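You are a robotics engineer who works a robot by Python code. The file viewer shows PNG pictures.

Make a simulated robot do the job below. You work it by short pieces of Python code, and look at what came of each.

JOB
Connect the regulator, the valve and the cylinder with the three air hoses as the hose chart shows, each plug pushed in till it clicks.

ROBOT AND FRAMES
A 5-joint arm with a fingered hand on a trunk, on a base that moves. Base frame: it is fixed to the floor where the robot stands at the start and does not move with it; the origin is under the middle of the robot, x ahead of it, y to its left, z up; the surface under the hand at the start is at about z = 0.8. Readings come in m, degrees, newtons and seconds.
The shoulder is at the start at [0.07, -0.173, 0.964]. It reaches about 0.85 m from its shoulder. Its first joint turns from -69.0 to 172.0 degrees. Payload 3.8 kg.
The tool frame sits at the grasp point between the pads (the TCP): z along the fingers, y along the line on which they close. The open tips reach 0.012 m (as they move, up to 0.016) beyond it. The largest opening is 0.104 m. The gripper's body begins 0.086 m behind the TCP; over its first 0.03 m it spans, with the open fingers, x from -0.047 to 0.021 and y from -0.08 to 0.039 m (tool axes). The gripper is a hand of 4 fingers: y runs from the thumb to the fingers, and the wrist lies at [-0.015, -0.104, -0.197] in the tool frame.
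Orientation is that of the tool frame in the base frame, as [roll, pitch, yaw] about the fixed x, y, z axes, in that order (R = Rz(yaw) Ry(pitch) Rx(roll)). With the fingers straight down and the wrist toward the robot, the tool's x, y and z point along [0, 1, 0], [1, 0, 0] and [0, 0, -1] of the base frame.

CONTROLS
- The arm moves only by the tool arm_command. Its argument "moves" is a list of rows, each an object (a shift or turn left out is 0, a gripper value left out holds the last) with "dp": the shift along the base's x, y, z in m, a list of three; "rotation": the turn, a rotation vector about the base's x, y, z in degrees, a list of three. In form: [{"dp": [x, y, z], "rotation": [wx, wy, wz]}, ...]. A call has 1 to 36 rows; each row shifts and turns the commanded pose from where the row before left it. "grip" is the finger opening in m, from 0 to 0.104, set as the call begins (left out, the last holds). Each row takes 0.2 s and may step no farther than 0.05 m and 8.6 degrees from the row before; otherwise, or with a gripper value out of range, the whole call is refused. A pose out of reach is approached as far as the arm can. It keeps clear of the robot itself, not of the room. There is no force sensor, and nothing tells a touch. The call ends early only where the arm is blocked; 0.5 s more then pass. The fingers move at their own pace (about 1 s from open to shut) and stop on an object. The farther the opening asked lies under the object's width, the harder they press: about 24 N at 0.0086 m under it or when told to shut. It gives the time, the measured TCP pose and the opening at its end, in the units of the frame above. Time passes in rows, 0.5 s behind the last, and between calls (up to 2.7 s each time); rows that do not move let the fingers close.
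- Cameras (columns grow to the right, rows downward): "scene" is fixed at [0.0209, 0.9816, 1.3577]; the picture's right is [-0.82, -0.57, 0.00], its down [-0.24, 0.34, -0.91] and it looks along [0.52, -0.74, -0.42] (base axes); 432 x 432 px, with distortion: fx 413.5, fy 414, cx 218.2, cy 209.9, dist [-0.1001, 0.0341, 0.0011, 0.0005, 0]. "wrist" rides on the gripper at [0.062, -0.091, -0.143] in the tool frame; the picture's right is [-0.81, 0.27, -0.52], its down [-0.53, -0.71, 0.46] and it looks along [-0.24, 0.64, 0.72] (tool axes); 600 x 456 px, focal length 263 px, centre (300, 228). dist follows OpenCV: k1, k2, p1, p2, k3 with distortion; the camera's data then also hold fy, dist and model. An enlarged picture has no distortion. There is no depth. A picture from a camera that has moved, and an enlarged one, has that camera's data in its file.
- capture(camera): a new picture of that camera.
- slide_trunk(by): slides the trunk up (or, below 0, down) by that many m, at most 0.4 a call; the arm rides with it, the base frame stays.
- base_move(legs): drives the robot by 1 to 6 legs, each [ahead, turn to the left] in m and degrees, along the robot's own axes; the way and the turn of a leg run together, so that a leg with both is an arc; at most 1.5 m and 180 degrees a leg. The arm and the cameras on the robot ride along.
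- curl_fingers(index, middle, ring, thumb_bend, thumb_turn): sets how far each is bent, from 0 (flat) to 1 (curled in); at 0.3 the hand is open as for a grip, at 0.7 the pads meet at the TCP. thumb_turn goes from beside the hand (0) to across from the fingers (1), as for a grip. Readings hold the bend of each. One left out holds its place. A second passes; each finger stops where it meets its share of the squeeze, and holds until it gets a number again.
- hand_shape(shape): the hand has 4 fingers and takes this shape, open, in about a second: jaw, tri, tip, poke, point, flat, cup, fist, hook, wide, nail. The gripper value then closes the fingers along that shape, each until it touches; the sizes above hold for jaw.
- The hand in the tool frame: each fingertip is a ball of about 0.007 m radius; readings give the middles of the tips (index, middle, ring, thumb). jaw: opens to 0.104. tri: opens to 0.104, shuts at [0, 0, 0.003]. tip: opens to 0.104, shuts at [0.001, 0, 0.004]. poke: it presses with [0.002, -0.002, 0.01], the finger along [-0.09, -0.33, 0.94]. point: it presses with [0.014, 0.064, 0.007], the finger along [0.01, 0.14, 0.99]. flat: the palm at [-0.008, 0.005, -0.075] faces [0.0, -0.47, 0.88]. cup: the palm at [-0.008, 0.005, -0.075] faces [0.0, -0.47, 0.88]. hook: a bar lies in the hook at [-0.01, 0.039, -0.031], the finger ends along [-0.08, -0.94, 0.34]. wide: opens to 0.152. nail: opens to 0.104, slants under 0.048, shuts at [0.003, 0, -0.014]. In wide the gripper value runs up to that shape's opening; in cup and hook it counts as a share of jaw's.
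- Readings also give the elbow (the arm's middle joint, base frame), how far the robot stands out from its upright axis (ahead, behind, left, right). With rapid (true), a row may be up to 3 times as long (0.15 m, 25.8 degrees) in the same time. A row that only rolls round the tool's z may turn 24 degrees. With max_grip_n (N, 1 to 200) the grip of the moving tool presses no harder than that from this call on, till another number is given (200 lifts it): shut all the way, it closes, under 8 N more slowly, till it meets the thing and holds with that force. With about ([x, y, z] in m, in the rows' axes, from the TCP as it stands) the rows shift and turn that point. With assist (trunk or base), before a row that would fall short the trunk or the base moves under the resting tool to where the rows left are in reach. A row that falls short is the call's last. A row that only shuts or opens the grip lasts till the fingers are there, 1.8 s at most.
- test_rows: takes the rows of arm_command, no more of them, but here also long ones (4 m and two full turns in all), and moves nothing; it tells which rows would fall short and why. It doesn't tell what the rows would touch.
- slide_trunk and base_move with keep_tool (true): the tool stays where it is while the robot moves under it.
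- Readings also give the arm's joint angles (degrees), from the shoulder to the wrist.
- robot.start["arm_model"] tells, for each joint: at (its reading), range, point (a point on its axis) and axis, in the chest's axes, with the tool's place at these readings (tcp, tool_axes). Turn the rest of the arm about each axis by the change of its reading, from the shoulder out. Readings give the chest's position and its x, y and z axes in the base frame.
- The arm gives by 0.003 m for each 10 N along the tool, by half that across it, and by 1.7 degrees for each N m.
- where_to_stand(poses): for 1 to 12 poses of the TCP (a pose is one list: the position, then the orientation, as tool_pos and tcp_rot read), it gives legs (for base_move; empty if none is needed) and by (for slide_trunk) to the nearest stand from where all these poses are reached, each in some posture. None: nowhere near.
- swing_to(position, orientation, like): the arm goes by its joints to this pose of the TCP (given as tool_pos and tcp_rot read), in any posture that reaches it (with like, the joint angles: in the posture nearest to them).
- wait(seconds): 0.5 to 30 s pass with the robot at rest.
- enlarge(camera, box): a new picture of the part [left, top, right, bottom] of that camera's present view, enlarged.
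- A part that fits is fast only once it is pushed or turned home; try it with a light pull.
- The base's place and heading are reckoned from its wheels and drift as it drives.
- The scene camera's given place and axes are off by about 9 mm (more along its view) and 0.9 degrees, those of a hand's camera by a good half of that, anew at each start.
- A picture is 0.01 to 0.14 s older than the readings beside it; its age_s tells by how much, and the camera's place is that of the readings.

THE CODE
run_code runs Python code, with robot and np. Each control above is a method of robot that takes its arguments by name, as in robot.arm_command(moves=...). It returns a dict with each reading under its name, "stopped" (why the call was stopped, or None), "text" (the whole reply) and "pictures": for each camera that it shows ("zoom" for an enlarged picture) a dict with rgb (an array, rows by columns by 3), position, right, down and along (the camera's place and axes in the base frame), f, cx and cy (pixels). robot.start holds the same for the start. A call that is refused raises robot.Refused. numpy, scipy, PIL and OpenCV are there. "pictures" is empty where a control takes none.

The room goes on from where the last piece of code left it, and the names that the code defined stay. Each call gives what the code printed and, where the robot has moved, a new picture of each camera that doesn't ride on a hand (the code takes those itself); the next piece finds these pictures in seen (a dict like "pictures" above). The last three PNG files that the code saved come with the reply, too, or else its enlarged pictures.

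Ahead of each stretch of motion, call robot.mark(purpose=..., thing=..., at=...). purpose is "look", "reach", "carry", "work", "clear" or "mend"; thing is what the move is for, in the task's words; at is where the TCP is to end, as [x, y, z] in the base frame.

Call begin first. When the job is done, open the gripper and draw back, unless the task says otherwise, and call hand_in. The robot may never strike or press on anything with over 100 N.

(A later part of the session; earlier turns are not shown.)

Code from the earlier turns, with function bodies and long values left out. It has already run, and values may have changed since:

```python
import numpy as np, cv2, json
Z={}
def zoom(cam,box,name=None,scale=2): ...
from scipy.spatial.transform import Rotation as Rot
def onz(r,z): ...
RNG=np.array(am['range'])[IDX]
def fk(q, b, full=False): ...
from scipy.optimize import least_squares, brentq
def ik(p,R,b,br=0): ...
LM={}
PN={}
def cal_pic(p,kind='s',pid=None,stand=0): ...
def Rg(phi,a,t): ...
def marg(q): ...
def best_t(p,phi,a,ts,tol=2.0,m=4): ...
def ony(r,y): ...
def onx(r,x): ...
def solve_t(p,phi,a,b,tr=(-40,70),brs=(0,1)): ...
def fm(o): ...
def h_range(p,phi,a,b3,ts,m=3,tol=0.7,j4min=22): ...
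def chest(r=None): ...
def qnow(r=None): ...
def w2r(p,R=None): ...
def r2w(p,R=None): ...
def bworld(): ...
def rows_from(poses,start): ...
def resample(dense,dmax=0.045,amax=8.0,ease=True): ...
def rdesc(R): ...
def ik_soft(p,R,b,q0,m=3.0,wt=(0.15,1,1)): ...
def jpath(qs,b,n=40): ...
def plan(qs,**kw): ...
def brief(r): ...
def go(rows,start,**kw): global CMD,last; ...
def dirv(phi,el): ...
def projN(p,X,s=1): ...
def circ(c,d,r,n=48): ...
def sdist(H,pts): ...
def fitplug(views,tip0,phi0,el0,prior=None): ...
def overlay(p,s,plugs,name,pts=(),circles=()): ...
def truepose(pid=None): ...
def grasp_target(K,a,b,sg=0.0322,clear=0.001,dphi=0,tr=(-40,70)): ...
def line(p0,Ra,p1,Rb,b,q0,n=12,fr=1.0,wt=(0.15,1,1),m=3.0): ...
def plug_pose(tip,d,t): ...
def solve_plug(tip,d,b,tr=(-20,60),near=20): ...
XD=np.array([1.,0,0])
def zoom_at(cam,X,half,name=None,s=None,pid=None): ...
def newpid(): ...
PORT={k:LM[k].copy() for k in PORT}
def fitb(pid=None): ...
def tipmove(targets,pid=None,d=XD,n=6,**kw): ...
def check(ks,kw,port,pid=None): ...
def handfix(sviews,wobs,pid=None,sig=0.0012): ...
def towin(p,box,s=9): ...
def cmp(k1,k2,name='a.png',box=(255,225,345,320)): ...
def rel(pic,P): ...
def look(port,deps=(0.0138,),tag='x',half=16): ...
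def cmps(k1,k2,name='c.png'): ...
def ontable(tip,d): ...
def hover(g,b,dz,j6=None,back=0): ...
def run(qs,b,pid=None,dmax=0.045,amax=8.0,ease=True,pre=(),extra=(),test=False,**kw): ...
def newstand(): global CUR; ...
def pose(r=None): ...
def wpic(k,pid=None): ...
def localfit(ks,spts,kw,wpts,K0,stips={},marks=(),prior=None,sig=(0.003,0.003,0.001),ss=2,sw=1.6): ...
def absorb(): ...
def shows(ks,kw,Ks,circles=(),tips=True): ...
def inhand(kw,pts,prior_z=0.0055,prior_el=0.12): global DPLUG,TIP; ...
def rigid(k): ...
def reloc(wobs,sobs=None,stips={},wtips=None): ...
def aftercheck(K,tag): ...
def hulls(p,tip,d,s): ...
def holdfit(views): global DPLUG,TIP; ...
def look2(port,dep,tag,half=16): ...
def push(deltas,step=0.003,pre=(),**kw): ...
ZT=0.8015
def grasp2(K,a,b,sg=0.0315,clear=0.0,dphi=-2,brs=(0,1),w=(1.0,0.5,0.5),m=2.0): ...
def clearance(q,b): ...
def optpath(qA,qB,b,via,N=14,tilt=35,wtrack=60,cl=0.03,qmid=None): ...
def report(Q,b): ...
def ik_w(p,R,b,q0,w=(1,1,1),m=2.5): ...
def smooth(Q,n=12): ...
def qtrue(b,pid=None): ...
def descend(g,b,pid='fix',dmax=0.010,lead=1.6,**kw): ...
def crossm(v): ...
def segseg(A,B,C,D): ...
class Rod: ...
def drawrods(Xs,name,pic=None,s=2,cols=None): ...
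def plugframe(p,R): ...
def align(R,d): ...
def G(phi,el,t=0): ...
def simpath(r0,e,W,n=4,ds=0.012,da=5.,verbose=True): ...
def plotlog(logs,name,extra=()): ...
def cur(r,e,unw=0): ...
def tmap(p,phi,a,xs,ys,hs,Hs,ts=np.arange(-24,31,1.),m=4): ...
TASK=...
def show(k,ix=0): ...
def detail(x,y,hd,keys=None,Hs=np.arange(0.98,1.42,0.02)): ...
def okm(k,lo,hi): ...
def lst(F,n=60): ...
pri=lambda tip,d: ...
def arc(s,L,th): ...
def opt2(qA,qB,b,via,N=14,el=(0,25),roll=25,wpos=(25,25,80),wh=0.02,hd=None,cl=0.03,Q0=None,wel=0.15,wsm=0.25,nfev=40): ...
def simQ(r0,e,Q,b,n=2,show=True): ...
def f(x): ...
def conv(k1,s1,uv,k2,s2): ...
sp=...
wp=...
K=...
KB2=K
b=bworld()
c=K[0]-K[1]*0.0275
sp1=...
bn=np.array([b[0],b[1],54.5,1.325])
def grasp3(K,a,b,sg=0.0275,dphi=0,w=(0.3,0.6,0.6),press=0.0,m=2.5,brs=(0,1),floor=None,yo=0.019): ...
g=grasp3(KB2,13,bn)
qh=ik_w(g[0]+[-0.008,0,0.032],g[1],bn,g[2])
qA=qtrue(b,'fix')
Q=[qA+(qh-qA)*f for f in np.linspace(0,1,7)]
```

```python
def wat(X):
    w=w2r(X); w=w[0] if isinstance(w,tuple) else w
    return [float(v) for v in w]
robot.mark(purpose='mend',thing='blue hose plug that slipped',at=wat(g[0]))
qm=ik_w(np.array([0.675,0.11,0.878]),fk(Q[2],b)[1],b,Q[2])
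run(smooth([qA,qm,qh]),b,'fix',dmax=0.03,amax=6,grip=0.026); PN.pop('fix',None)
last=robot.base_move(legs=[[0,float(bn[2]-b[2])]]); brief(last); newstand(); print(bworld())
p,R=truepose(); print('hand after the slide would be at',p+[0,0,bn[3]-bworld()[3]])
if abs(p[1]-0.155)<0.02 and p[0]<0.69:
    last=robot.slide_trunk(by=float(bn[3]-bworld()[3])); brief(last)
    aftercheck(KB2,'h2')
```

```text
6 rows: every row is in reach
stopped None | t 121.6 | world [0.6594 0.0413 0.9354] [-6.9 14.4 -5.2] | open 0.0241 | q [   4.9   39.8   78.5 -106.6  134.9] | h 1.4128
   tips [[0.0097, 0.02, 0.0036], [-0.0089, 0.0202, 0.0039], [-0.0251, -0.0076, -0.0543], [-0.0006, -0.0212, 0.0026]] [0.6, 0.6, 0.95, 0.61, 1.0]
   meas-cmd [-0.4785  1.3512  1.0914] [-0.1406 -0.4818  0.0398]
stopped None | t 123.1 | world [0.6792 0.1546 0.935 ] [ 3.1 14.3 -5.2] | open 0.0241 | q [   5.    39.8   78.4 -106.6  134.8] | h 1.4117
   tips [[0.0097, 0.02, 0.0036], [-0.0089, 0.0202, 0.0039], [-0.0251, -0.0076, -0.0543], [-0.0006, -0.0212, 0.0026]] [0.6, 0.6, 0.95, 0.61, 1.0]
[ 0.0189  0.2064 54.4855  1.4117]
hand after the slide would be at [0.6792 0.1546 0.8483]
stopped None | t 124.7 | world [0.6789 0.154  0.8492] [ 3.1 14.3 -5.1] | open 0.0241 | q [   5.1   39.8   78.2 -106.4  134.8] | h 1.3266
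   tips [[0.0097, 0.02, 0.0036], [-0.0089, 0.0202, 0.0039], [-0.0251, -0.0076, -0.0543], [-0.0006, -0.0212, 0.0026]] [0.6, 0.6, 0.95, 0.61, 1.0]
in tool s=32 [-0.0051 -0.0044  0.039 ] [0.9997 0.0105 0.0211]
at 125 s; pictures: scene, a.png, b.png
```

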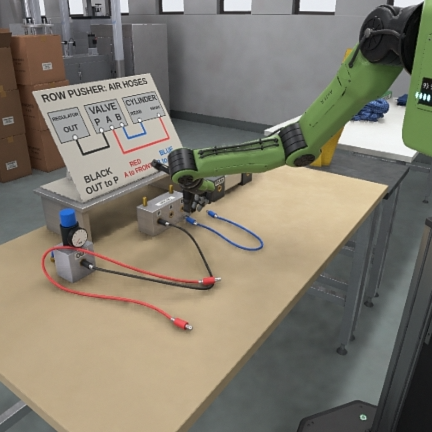

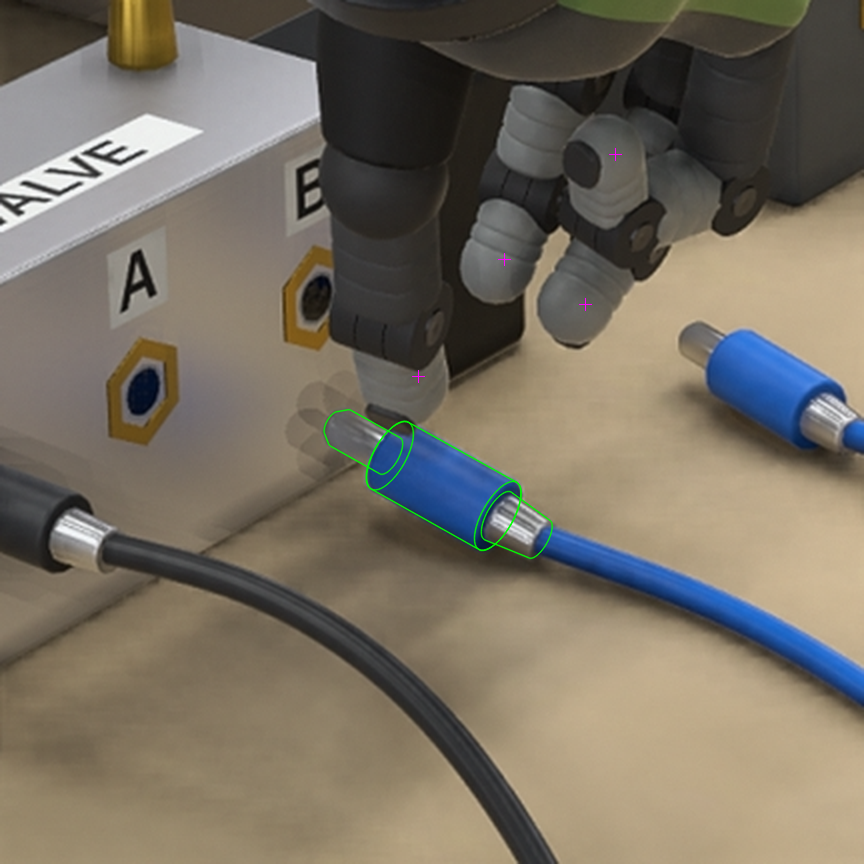

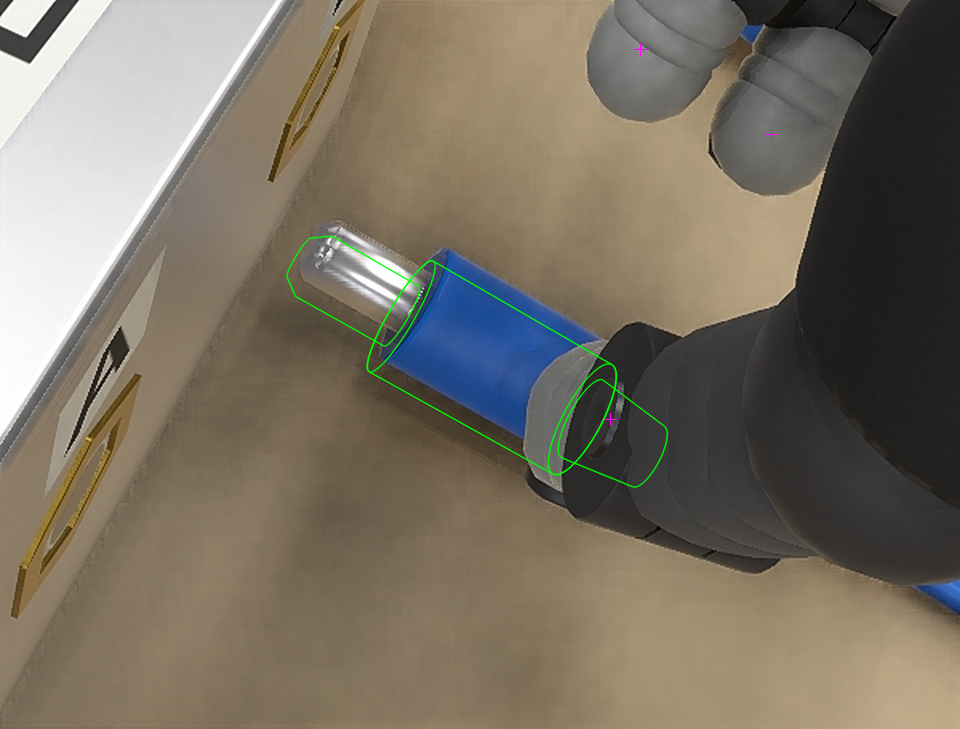

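```python
wp=dict(body=[(480,268),(540,305),(585,333),(420,378),(480,412),(515,432)],front=[(380,352),(445,248),(425,268)],nip=[(299,262),(315,232),(340,221),(380,238),(410,256),(330,298),(370,320)])
K=localfit('sB3',sp,'wh2',wp,KB2,marks=[(PORT['A'],np.array([77,496.5]),3)],prior=lambda tip,d:[(tip[2]-d[2]*0.0393-ZT-0.0071)/0.0008],sig=(0.004,0.004,0.001))
KB2=K; absorb(); b=bworld(); shows('sh2','wh2',[K])
g=grasp3(KB2,12.5,b,press=-0.0003); print(g[0],g[2:],g[1].T@(KB2[0]-g[0]),g[1].T@KB2[1])
```

```text
tip [0.7148 0.1561 0.817 ] phi,el [ 1.628  12.5991] hand fix mm [ 0.5766  2.2406 -0.1398] 
 sd [0.28 0.46 0.4  0.79 0.72 0.23 0.46 0.78] rms 0.81 max 1.8
[0.6872 0.1555 0.8146] (array([  8.2073,  37.8057,  68.1115, -99.0592, 134.0072]), array([ 1.8, 12.7, -3.2]), np.float64(0.04)) [0.0275 0.0001 0.0037] [1.     0.003  0.0026]
at 125 s; pictures: a.png, b.png
```

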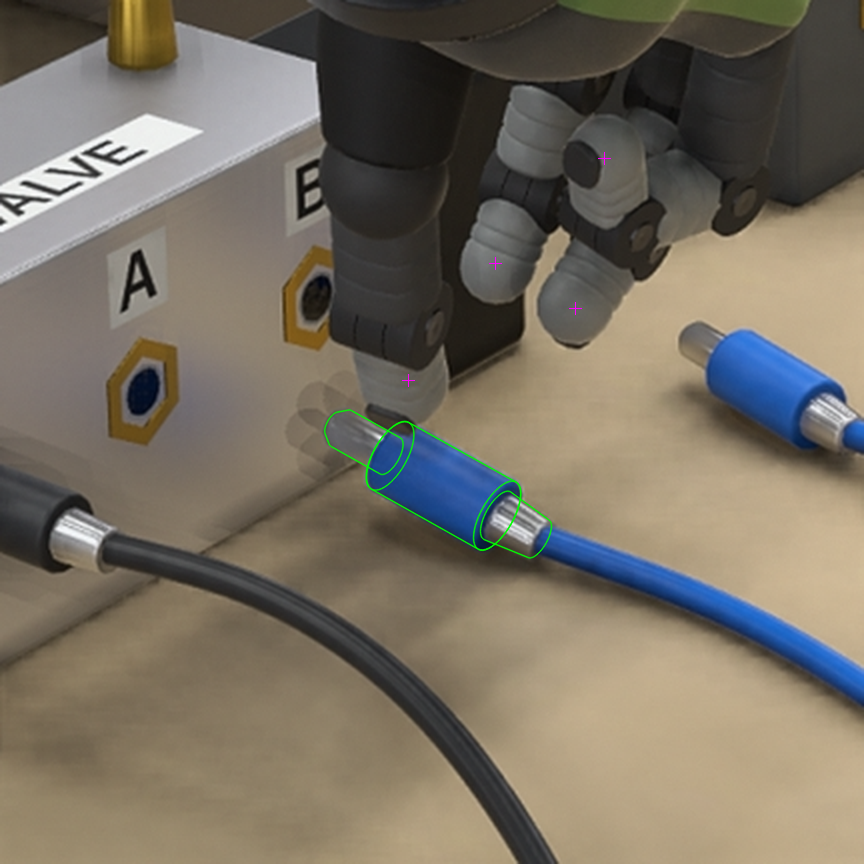

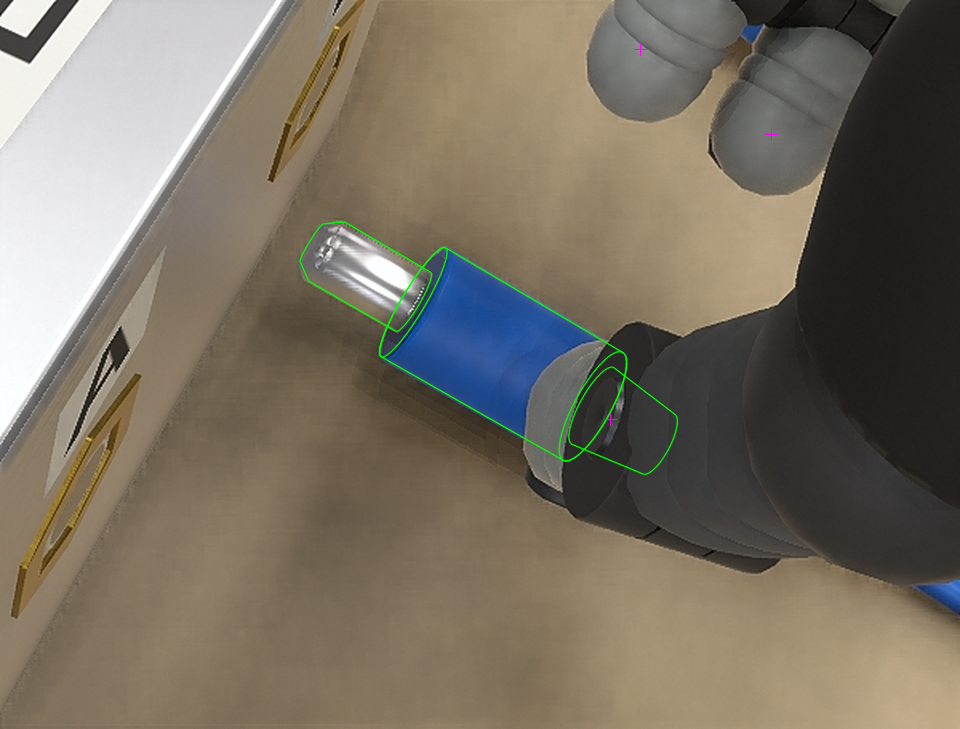

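```python
descend(g,b); 
Z['sg2']=zoom_at('scene',KB2[0]-KB2[1]*0.025,14); Z['wg2']=zoom_at('wrist',KB2[0]-KB2[1]*0.025,45); shows('sg2','wg2',[KB2])
p,R=truepose(); print(R.T@(KB2[0]-p),R.T@KB2[1])
```

```text
[   5.1   39.8   77.9 -106.1  134.8] [0.6795 0.1563 0.8491] [ 3.2 14.3 -5.2]
[   5.6   39.5   76.2 -104.9  134.6] [0.6816 0.1561 0.8433] [ 2.9 14.1 -4.9]
[   6.2   39.2   74.4 -103.6  134.4] [0.6836 0.1559 0.8376] [ 2.7 13.8 -4.5]
[   6.9   38.9   72.6 -102.3  134.2] [0.6857 0.1557 0.8318] [ 2.5 13.5 -4.2]
[   7.5   38.5   70.9 -101.1  134.1] [0.6872 0.1555 0.8261] [ 2.2 13.3 -3.8]
[   7.8   38.2   69.5 -100.1  134. ] [0.6872 0.1555 0.8203] [ 2.  13.  -3.5]
[  8.2  37.8  68.1 -99.1 134. ] [0.6872 0.1555 0.8146] [ 1.8 12.7 -3.2]
5 rows: every row is in reach
stopped None | t 126.6 | world [0.6873 0.1555 0.8149] [ 1.5 12.9 -3.1] | open 0.0275 | q [  8.1  37.7  68.5 -99.3 134.3] | h 1.3266
   tips [[0.0097, 0.02, 0.0036], [-0.0089, 0.0202, 0.0039], [-0.0251, -0.0076, -0.0543], [-0.0007, -0.0211, 0.0024]] [0.6, 0.6, 0.95, 0.59, 1.0]
   meas-cmd [0.0418 0.0087 0.2024] [ 0.111  -0.1709 -0.2989]
[ 0.0274 -0.0001  0.0041] [ 1.     -0.0026  0.0053]
at 127 s; pictures: scene, a.png, b.png
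```

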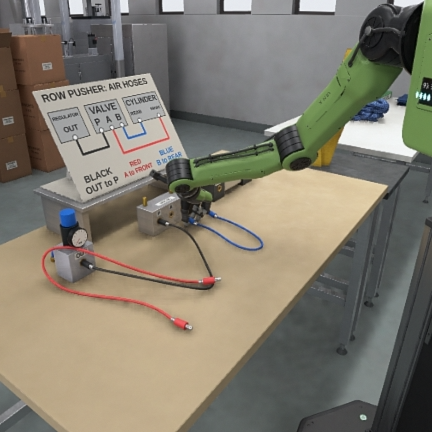

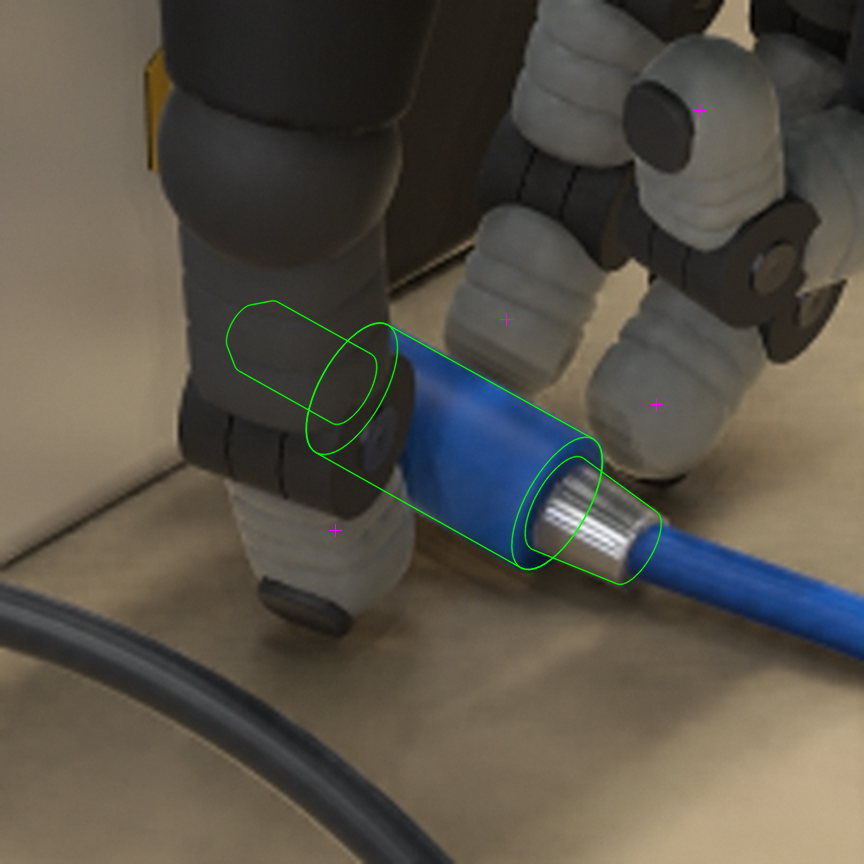

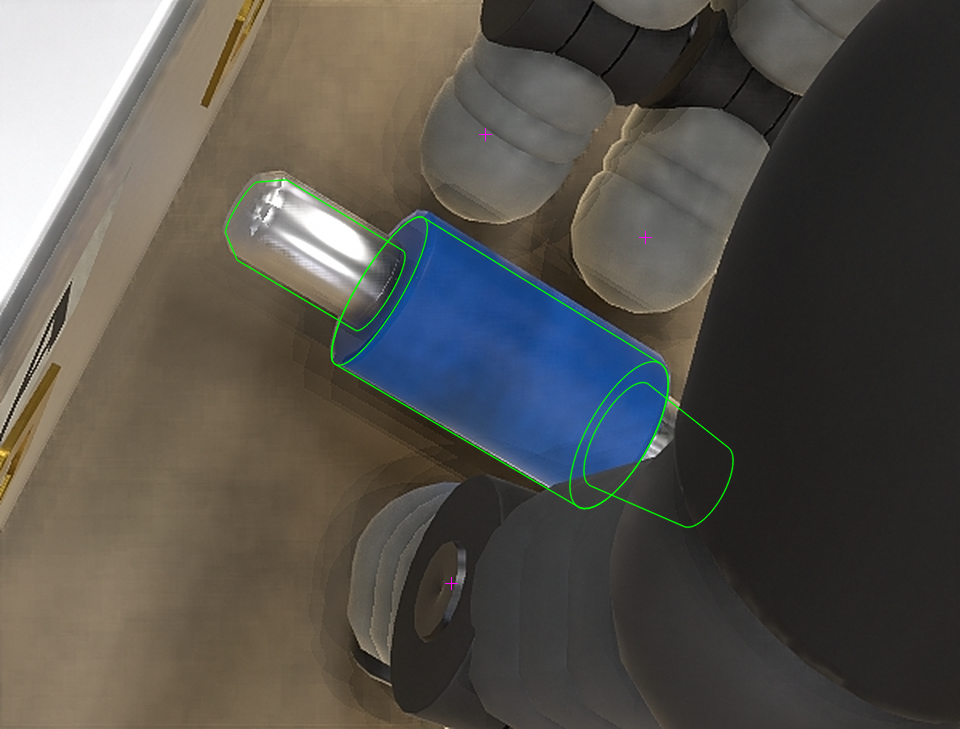

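```python
go([{'dp':[0,0,-0.001]},{'dp':[0,0,0]},{'dp':[0,0,0]}],pose(),grip=0.0,max_grip_n=7.5)
Z['wc2']=zoom_at('wrist',KB2[0]-KB2[1]*0.025,45)
p,R=truepose(); TIP=np.array([0.0276,-0.0003,0.003]); DPLUG=np.array([1.,0,0])
if 0.0095<last['opening']<0.016:
    robot.mark(purpose='carry',thing='blue hose plug to valve port B',at=wat(PORT['B']-XD*0.0336+[0,0,0.003]))
    tip=p+R@TIP
    tipmove([tip+[-0.004,-0.001,0.012],PORT['B']-XD*0.0065],dmax=0.009,amax=4.5)
    look2('B',-0.0065,'B4',half=12)
    overlay(wpic('wB4'),1.6,[(truepose()[0]+truepose()[1]@TIP,truepose()[1]@DPLUG)],'b.png')
```

```text
stopped None | t 127.7 | world [0.6875 0.1558 0.8144] [ 1.6 12.5 -3.1] | open 0.01 | q [  8.4  37.6  68.1 -99.4 133.9] | h 1.3266
   tips [[0.0086, 0.0116, 0.004], [-0.0085, 0.0113, 0.0034], [-0.0248, -0.0075, -0.0554], [-0.0003, -0.0144, 0.0034]] [0.66, 0.66, 0.95, 0.66, 1.0]
   meas-cmd [0.2217 0.2759 0.4944] [-0.0415  0.4239  0.0799]
out-of-plane error 0.07
6 rows: every row is in reach
stopped None | t 129.3 | world [0.6863 0.1531 0.8428] [ 0.2  0.4 -7.1] | open 0.01 | q [  17.5   38.5   60.  -108.7  122. ] | h 1.3266
   tips [[0.0086, 0.0116, 0.004], [-0.0085, 0.0113, 0.0034], [-0.0254, -0.0043, -0.0644], [-0.0003, -0.0144, 0.0034]] [0.66, 0.66, 1.0, 0.65, 1.0]
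   meas-cmd [ 0.0566 -0.5077 -1.3495] [ 0.0116 -0.3798  0.1604]
by readings tip-port [-6.1463 -0.4883 -1.0127]
at 129 s; pictures: scene, a.png, b.png
```

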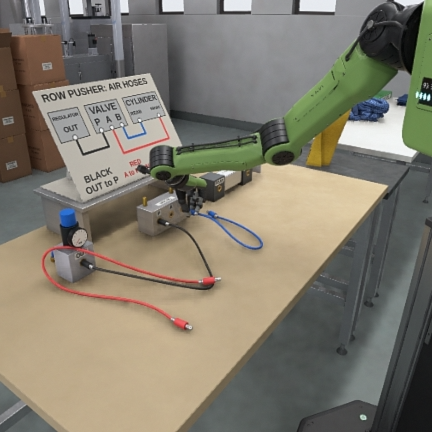

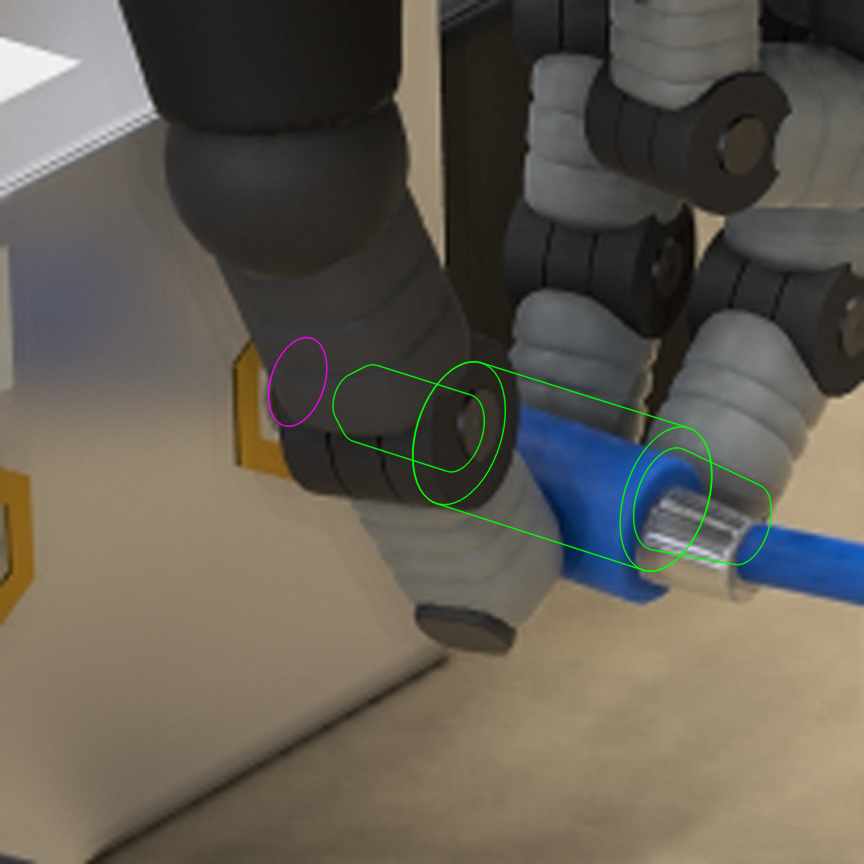

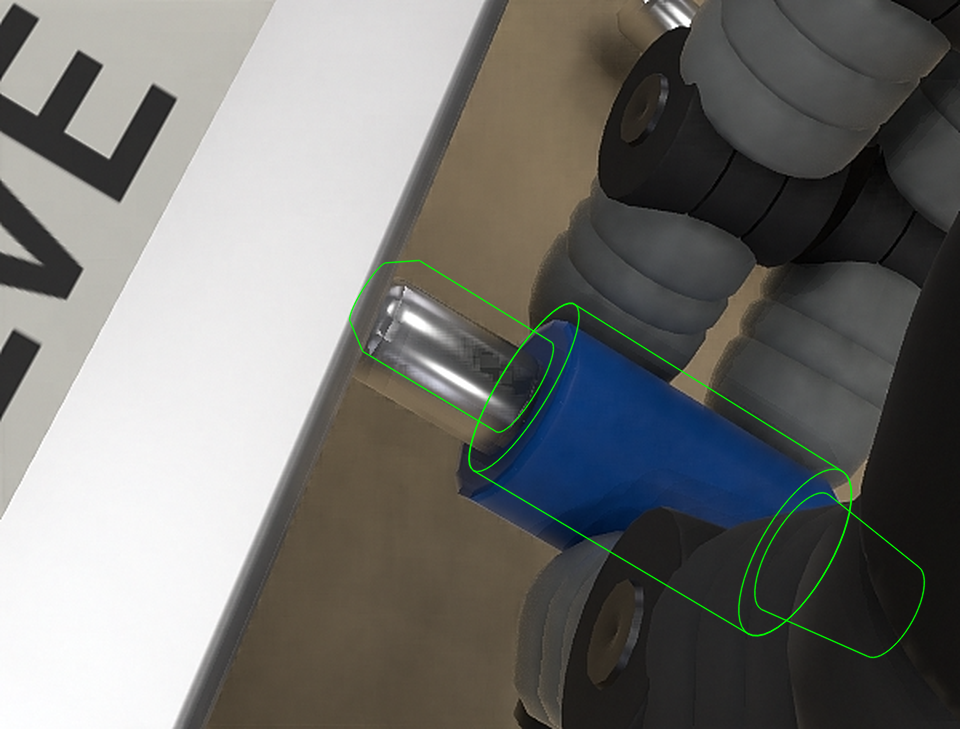

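```python
PN.pop('fix',None)
Z['wB5']=zoom('wrist',[90,110,400,346])
pw=wpic('wB5'); nm=['sil2','v_ftr','sil1','v_ftl','c1t','c1tb']
overlay(pw,1.6,[],'a.png',pts=[LM[n] for n in nm]); print({n:projN(pw,LM[n],1.6)[0].round(0) for n in nm})
p,R=truepose(); Z['sB5']=zoom_at('scene',p-XD*0.003,11,'b.png')
```

```text
{'sil2': array([445.,  71.]), 'v_ftr': array([618., 258.]), 'sil1': array([-275.,  786.]), 'v_ftl': array([ 162., 1364.]), 'c1t': array([712.,  32.]), 'c1tb': array([565., -87.])}
at 129 s; pictures: a.png, b.png
```

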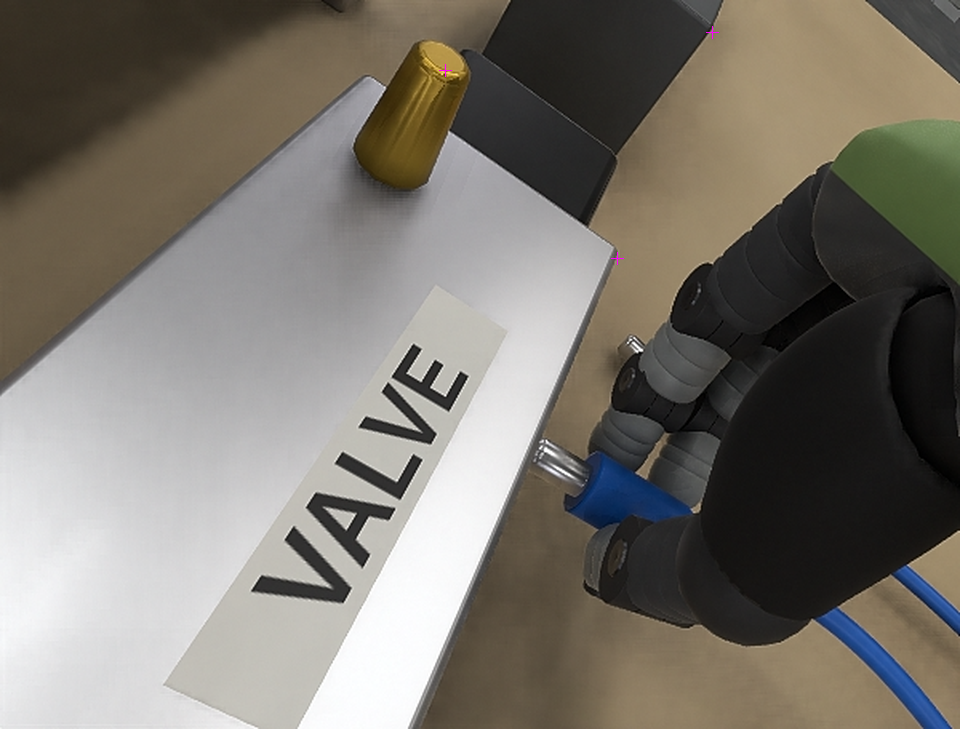

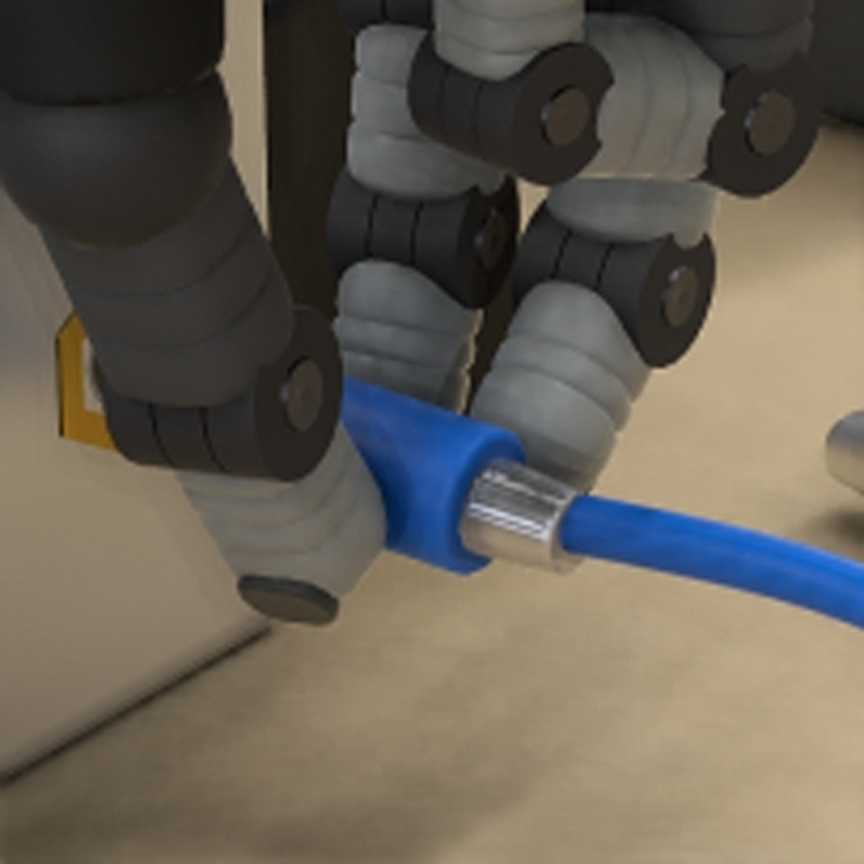

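```python
def fit2(ks,sp,kw,wp,marks=(),K0=None,stips={},sig=(0.0015,0.0015,0.001),prior=None):
    """marks: (picture key, landmark position, uv, sigma in px of that picture)"""
    global TIP,DPLUG
    PN.pop('fix',None); p,R=truepose(); K0=K0 or (p+R@TIP,R@DPLUG)
    mk=[(X,conv(k,1.6,uv,kw,1.6),sg*Z[kw]['f']/Z[k]['f']) for k,X,uv,sg in marks]
    K=localfit(ks,sp,kw,wp,K0,marks=mk,stips=stips,sig=sig,prior=prior)
    p,R=truepose('fix'); TIP=R.T@(K[0]-p); DPLUG=R.T@K[1]; print('TIP',TIP,'D',DPLUG,'at TCP',TIP-DPLUG*TIP[0]/DPLUG[0])
    shows(ks,kw,[K]); return K
sp=dict(body=[(360,381),(440,407),(490,424),(400,552),(450,569)],rear=[(524,450),(470,574),(507,430)],fer=[(530,467),(570,487),(500,560),(550,570),(578,560)])
wp=dict(body=[(600,341),(700,401),(810,470),(490,509),(550,543)],front=[(457,480),(463,448),(557,320),(530,340),(574,345),(520,455)],rear=[(835,492)],nip=[(410,284),(460,307),(510,336),(360,381),(410,410),(455,437)])
K=fit2('sB5',sp,'wB4',wp,[('wB5',LM['sil2'],(441,58),3),('wB5',LM['v_ftr'],(616,252),3),('wB5',LM['c1t'],(714,27),3)])
print((K[0]-PORT['B'])*1000)
```

```text
tip [0.7131 0.1571 0.8405] phi,el [3.6059 3.6203] hand fix mm [-1.2345  0.2796 -1.2611] 
 sd [0.41 0.81 0.65 1.1  0.97 0.37 0.87 0.72] rms 0.57 max 1.4
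TIP [ 0.028  -0.0038  0.0008] D [ 0.9966 -0.0524 -0.0635] at TCP [ 0.     -0.0023  0.0026]
[-6.9587  3.5123 -0.5377]
at 129 s; pictures: a.png, b.png
```

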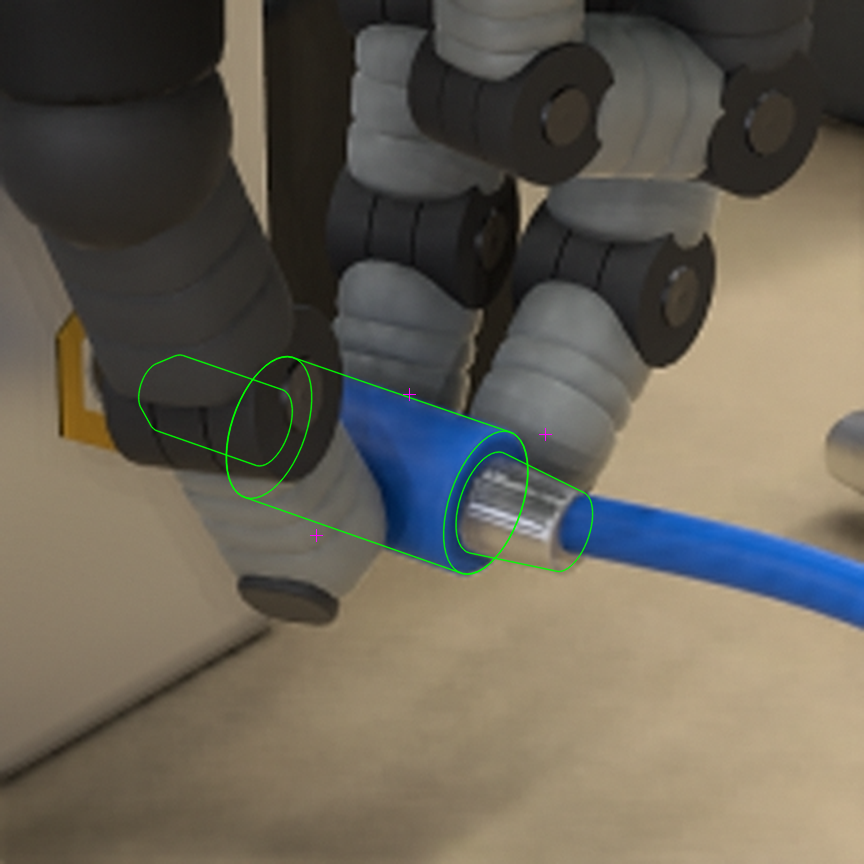

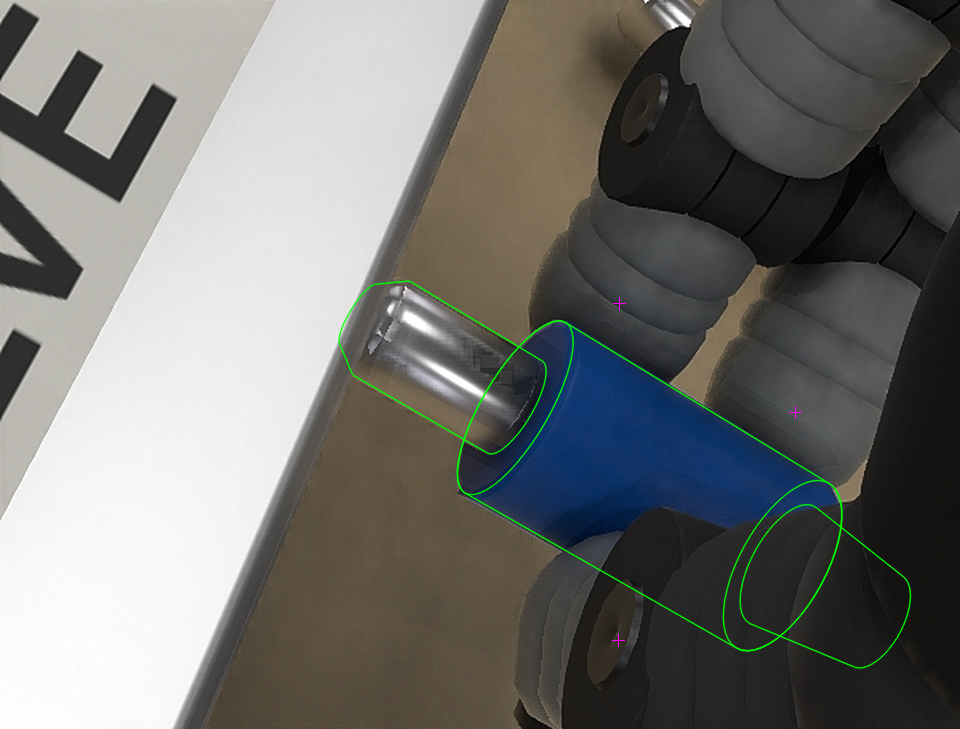

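```python
p,R=truepose('fix'); TIP=TIP+np.array([0,0.0004,0.0005]); DPLUG=DPLUG+np.array([0,0.012,0.015]); DPLUG/=np.linalg.norm(DPLUG)
absorb()
robot.mark(purpose='work',thing='blue hose plug into valve port B',at=wat(PORT['B']-XD*0.0144+[0,0,0.002]))
tipmove([PORT['B']-XD*0.0035,PORT['B']+XD*0.004],'fix',d=dirv(0,2),dmax=0.003,amax=2); PN.pop('fix',None)
look2('B',0.004,'B6',half=12)
```

```text
out-of-plane error -0.11
6 rows: every row is in reach
stopped None | t 130.8 | world [0.6946 0.1519 0.8438] [-2.5 -0.9 -6.4] | open 0.0099 | q [  21.9   38.7   53.  -107.2  121.2] | h 1.3266
   tips [[0.0086, 0.0116, 0.004], [-0.0085, 0.0113, 0.0034], [-0.0254, -0.0043, -0.0644], [-0.0003, -0.0145, 0.0038]] [0.66, 0.66, 1.0, 0.65, 1.0]
   meas-cmd [-1.6454  0.3365 -0.5513] [0.0188 0.3883 0.0833]
by readings tip-port [2.6086 0.2886 0.6738]
at 131 s; pictures: scene, a.png, b.png
```

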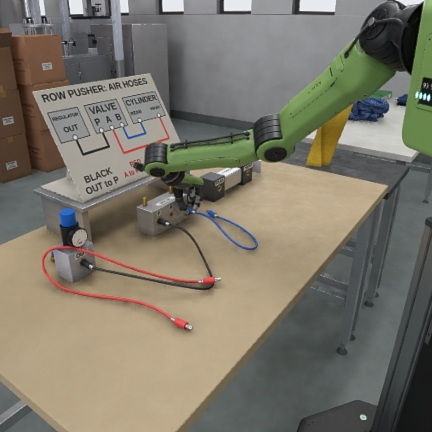

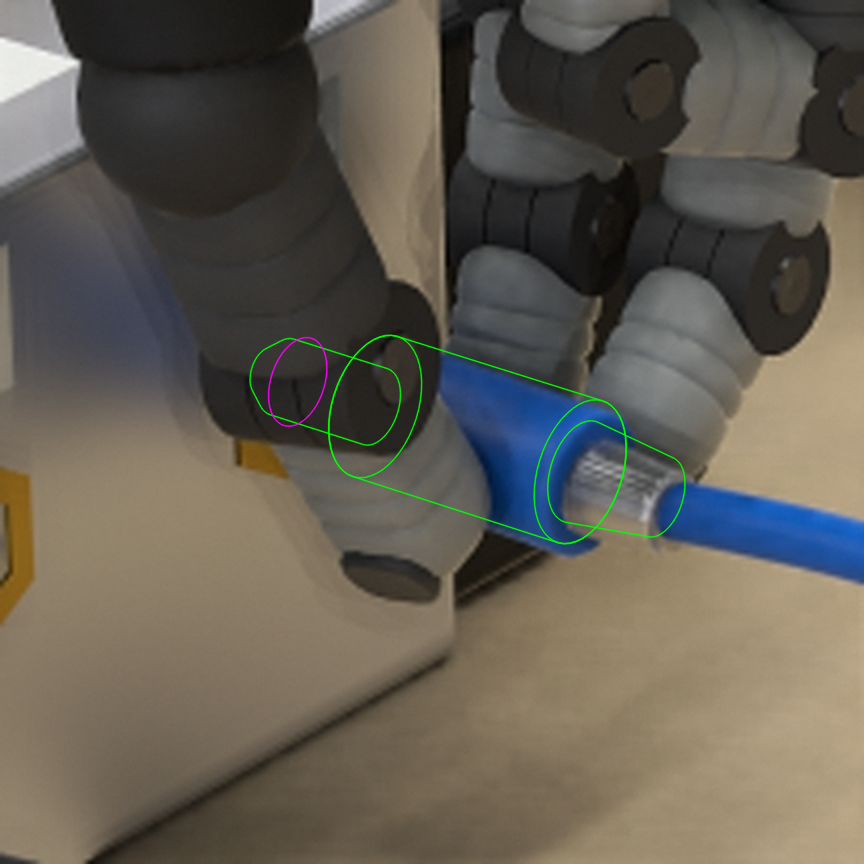

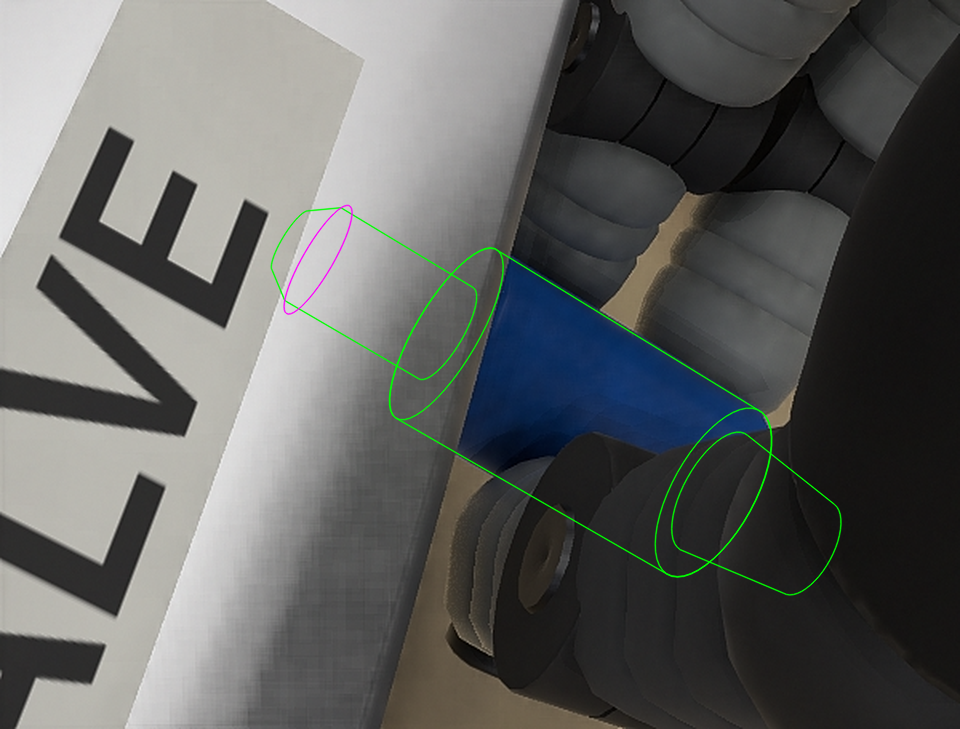

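```python
push([[0.017,0.0008,0]],step=0.003,pre=[{'dp':[0,0,0]}],grip=0.0,max_grip_n=20)
look2('B',0.0136,'B7',half=12)
```

```text
stopped None | t 132.5 | world [0.7063 0.1534 0.8447] [-2.8 -0.9 -4.7] | open 0.0088 | q [  25.3   39.    47.3 -103.6  119.8] | h 1.3272
   tips [[0.0068, 0.0106, 0.0042], [-0.0114, 0.0103, 0.0026], [-0.0244, -0.0042, -0.0649], [-0.0019, -0.0132, 0.003]] [0.67, 0.67, 1.0, 0.66, 1.0]
   meas-cmd [-5.2393  0.8204  0.9126] [-0.3502 -0.0139 -0.3776]
by readings tip-port [14.3723  1.639   1.5838]
at 133 s; pictures: scene, a.png, b.png
```

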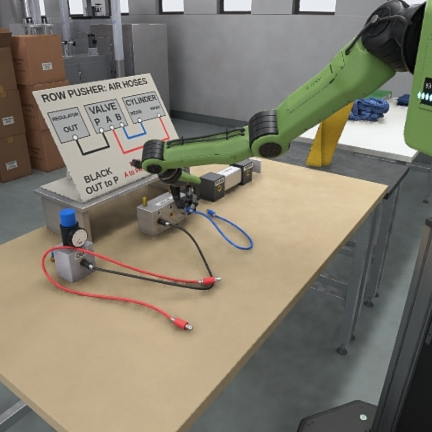

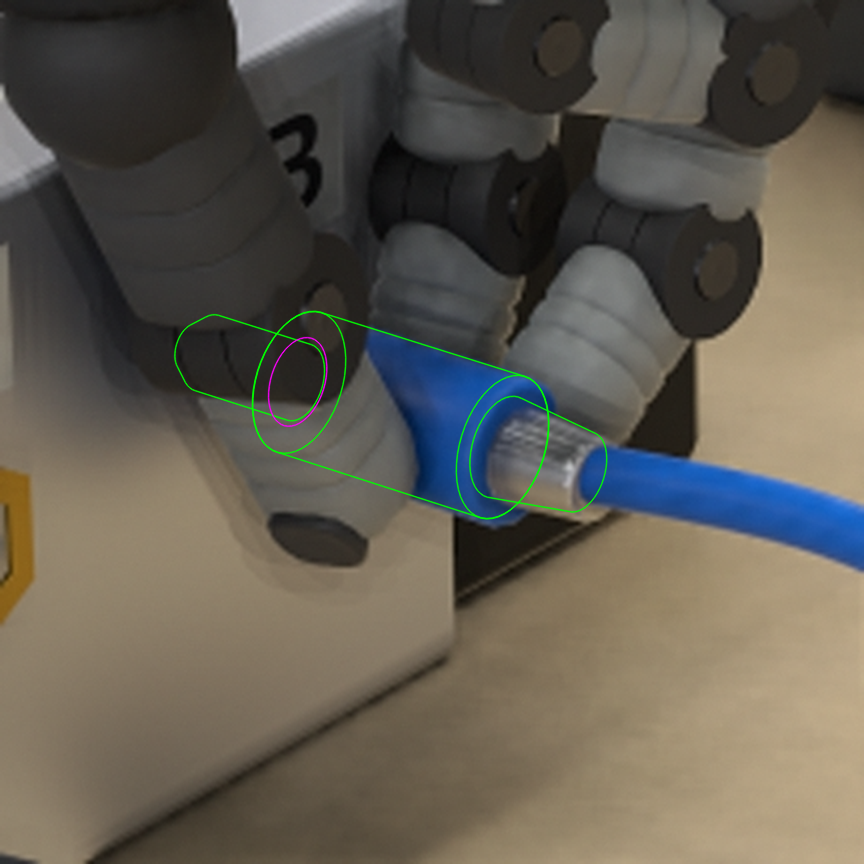

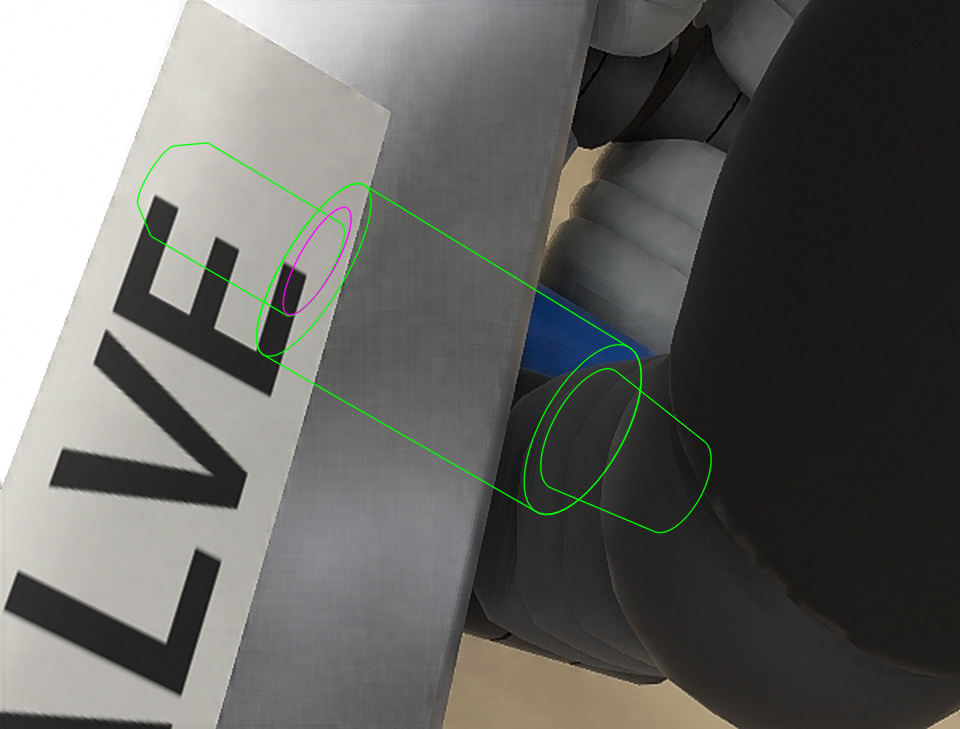

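```python
def seat(port,name,half=9,dep=0.0136):
    O=PORT[port]; Z['seat'+port]=zoom_at('scene',O-XD*0.018,half); overlay(cal_pic(Z['seat'+port]),2,[(O+XD*dep,XD)],name)
seat('P','a.png'); seat('B','b.png')
```

```text
at 133 s; pictures: a.png, b.png
```

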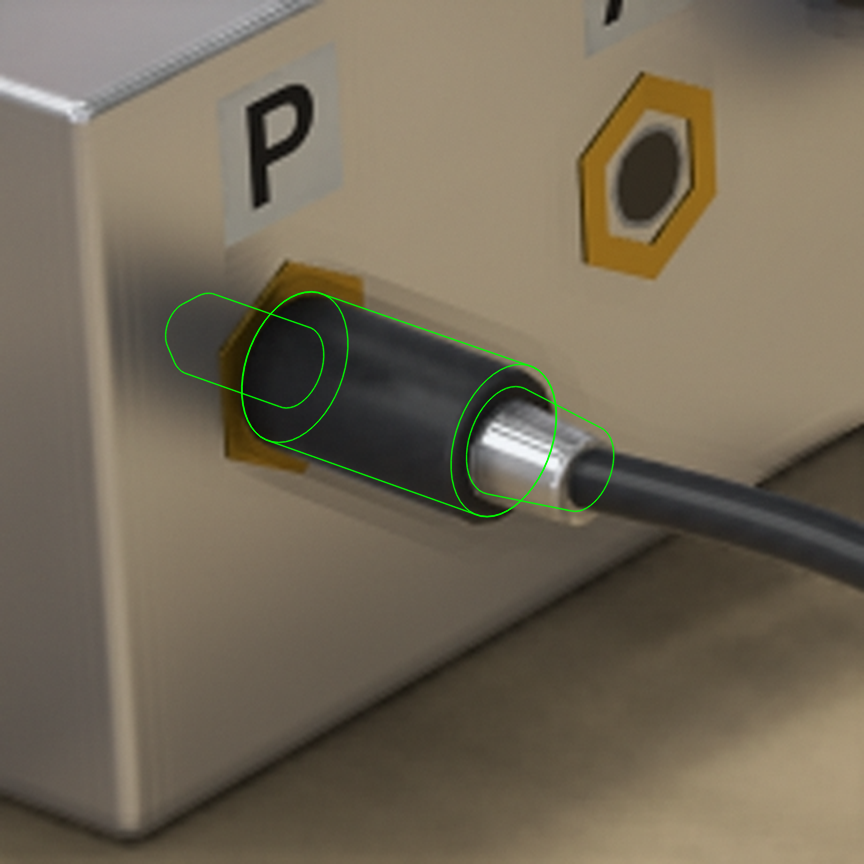

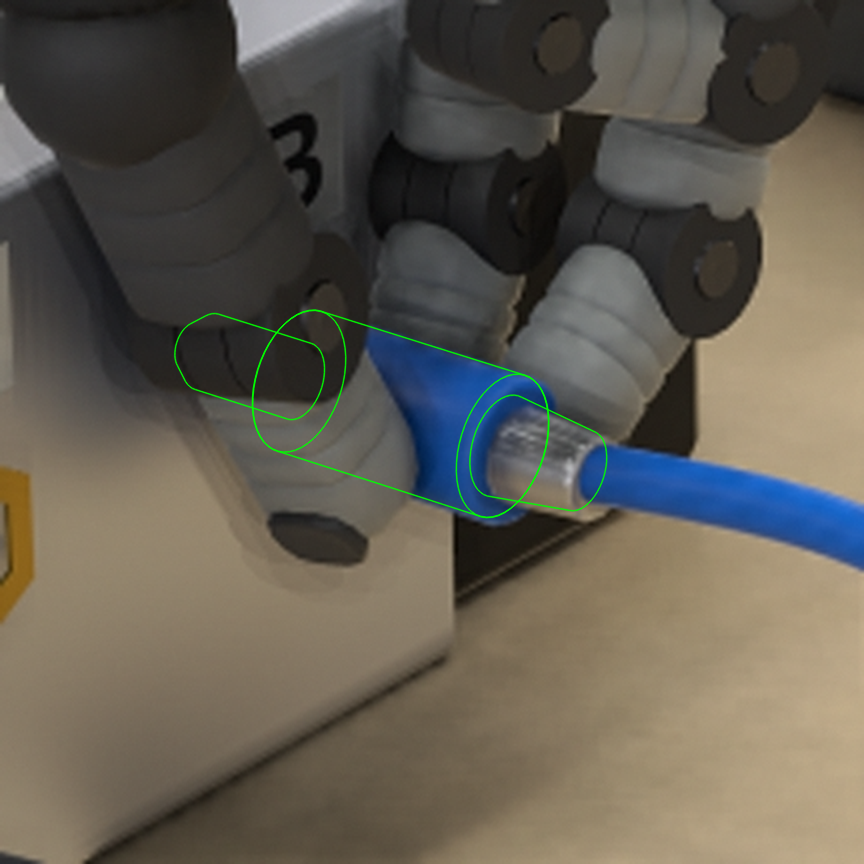

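```python
push([[0.003,0,0]],step=0.003); seat('B','a.png')
```

```text
stopped None | t 133.2 | world [0.7074 0.1523 0.8448] [-3.1 -0.7 -4.6] | open 0.0089 | q [  25.7   39.    46.6 -103.1  119.9] | h 1.3264
   tips [[0.0057, 0.0115, 0.0045], [-0.0093, 0.0108, 0.0039], [-0.0244, -0.0042, -0.0649], [-0.0019, -0.0132, 0.003]] [0.67, 0.67, 1.0, 0.66, 1.0]
   meas-cmd [-1.9303 -1.0117  0.1233] [-0.2733 -0.2449 -0.2767]
at 133 s; pictures: scene, a.png
```

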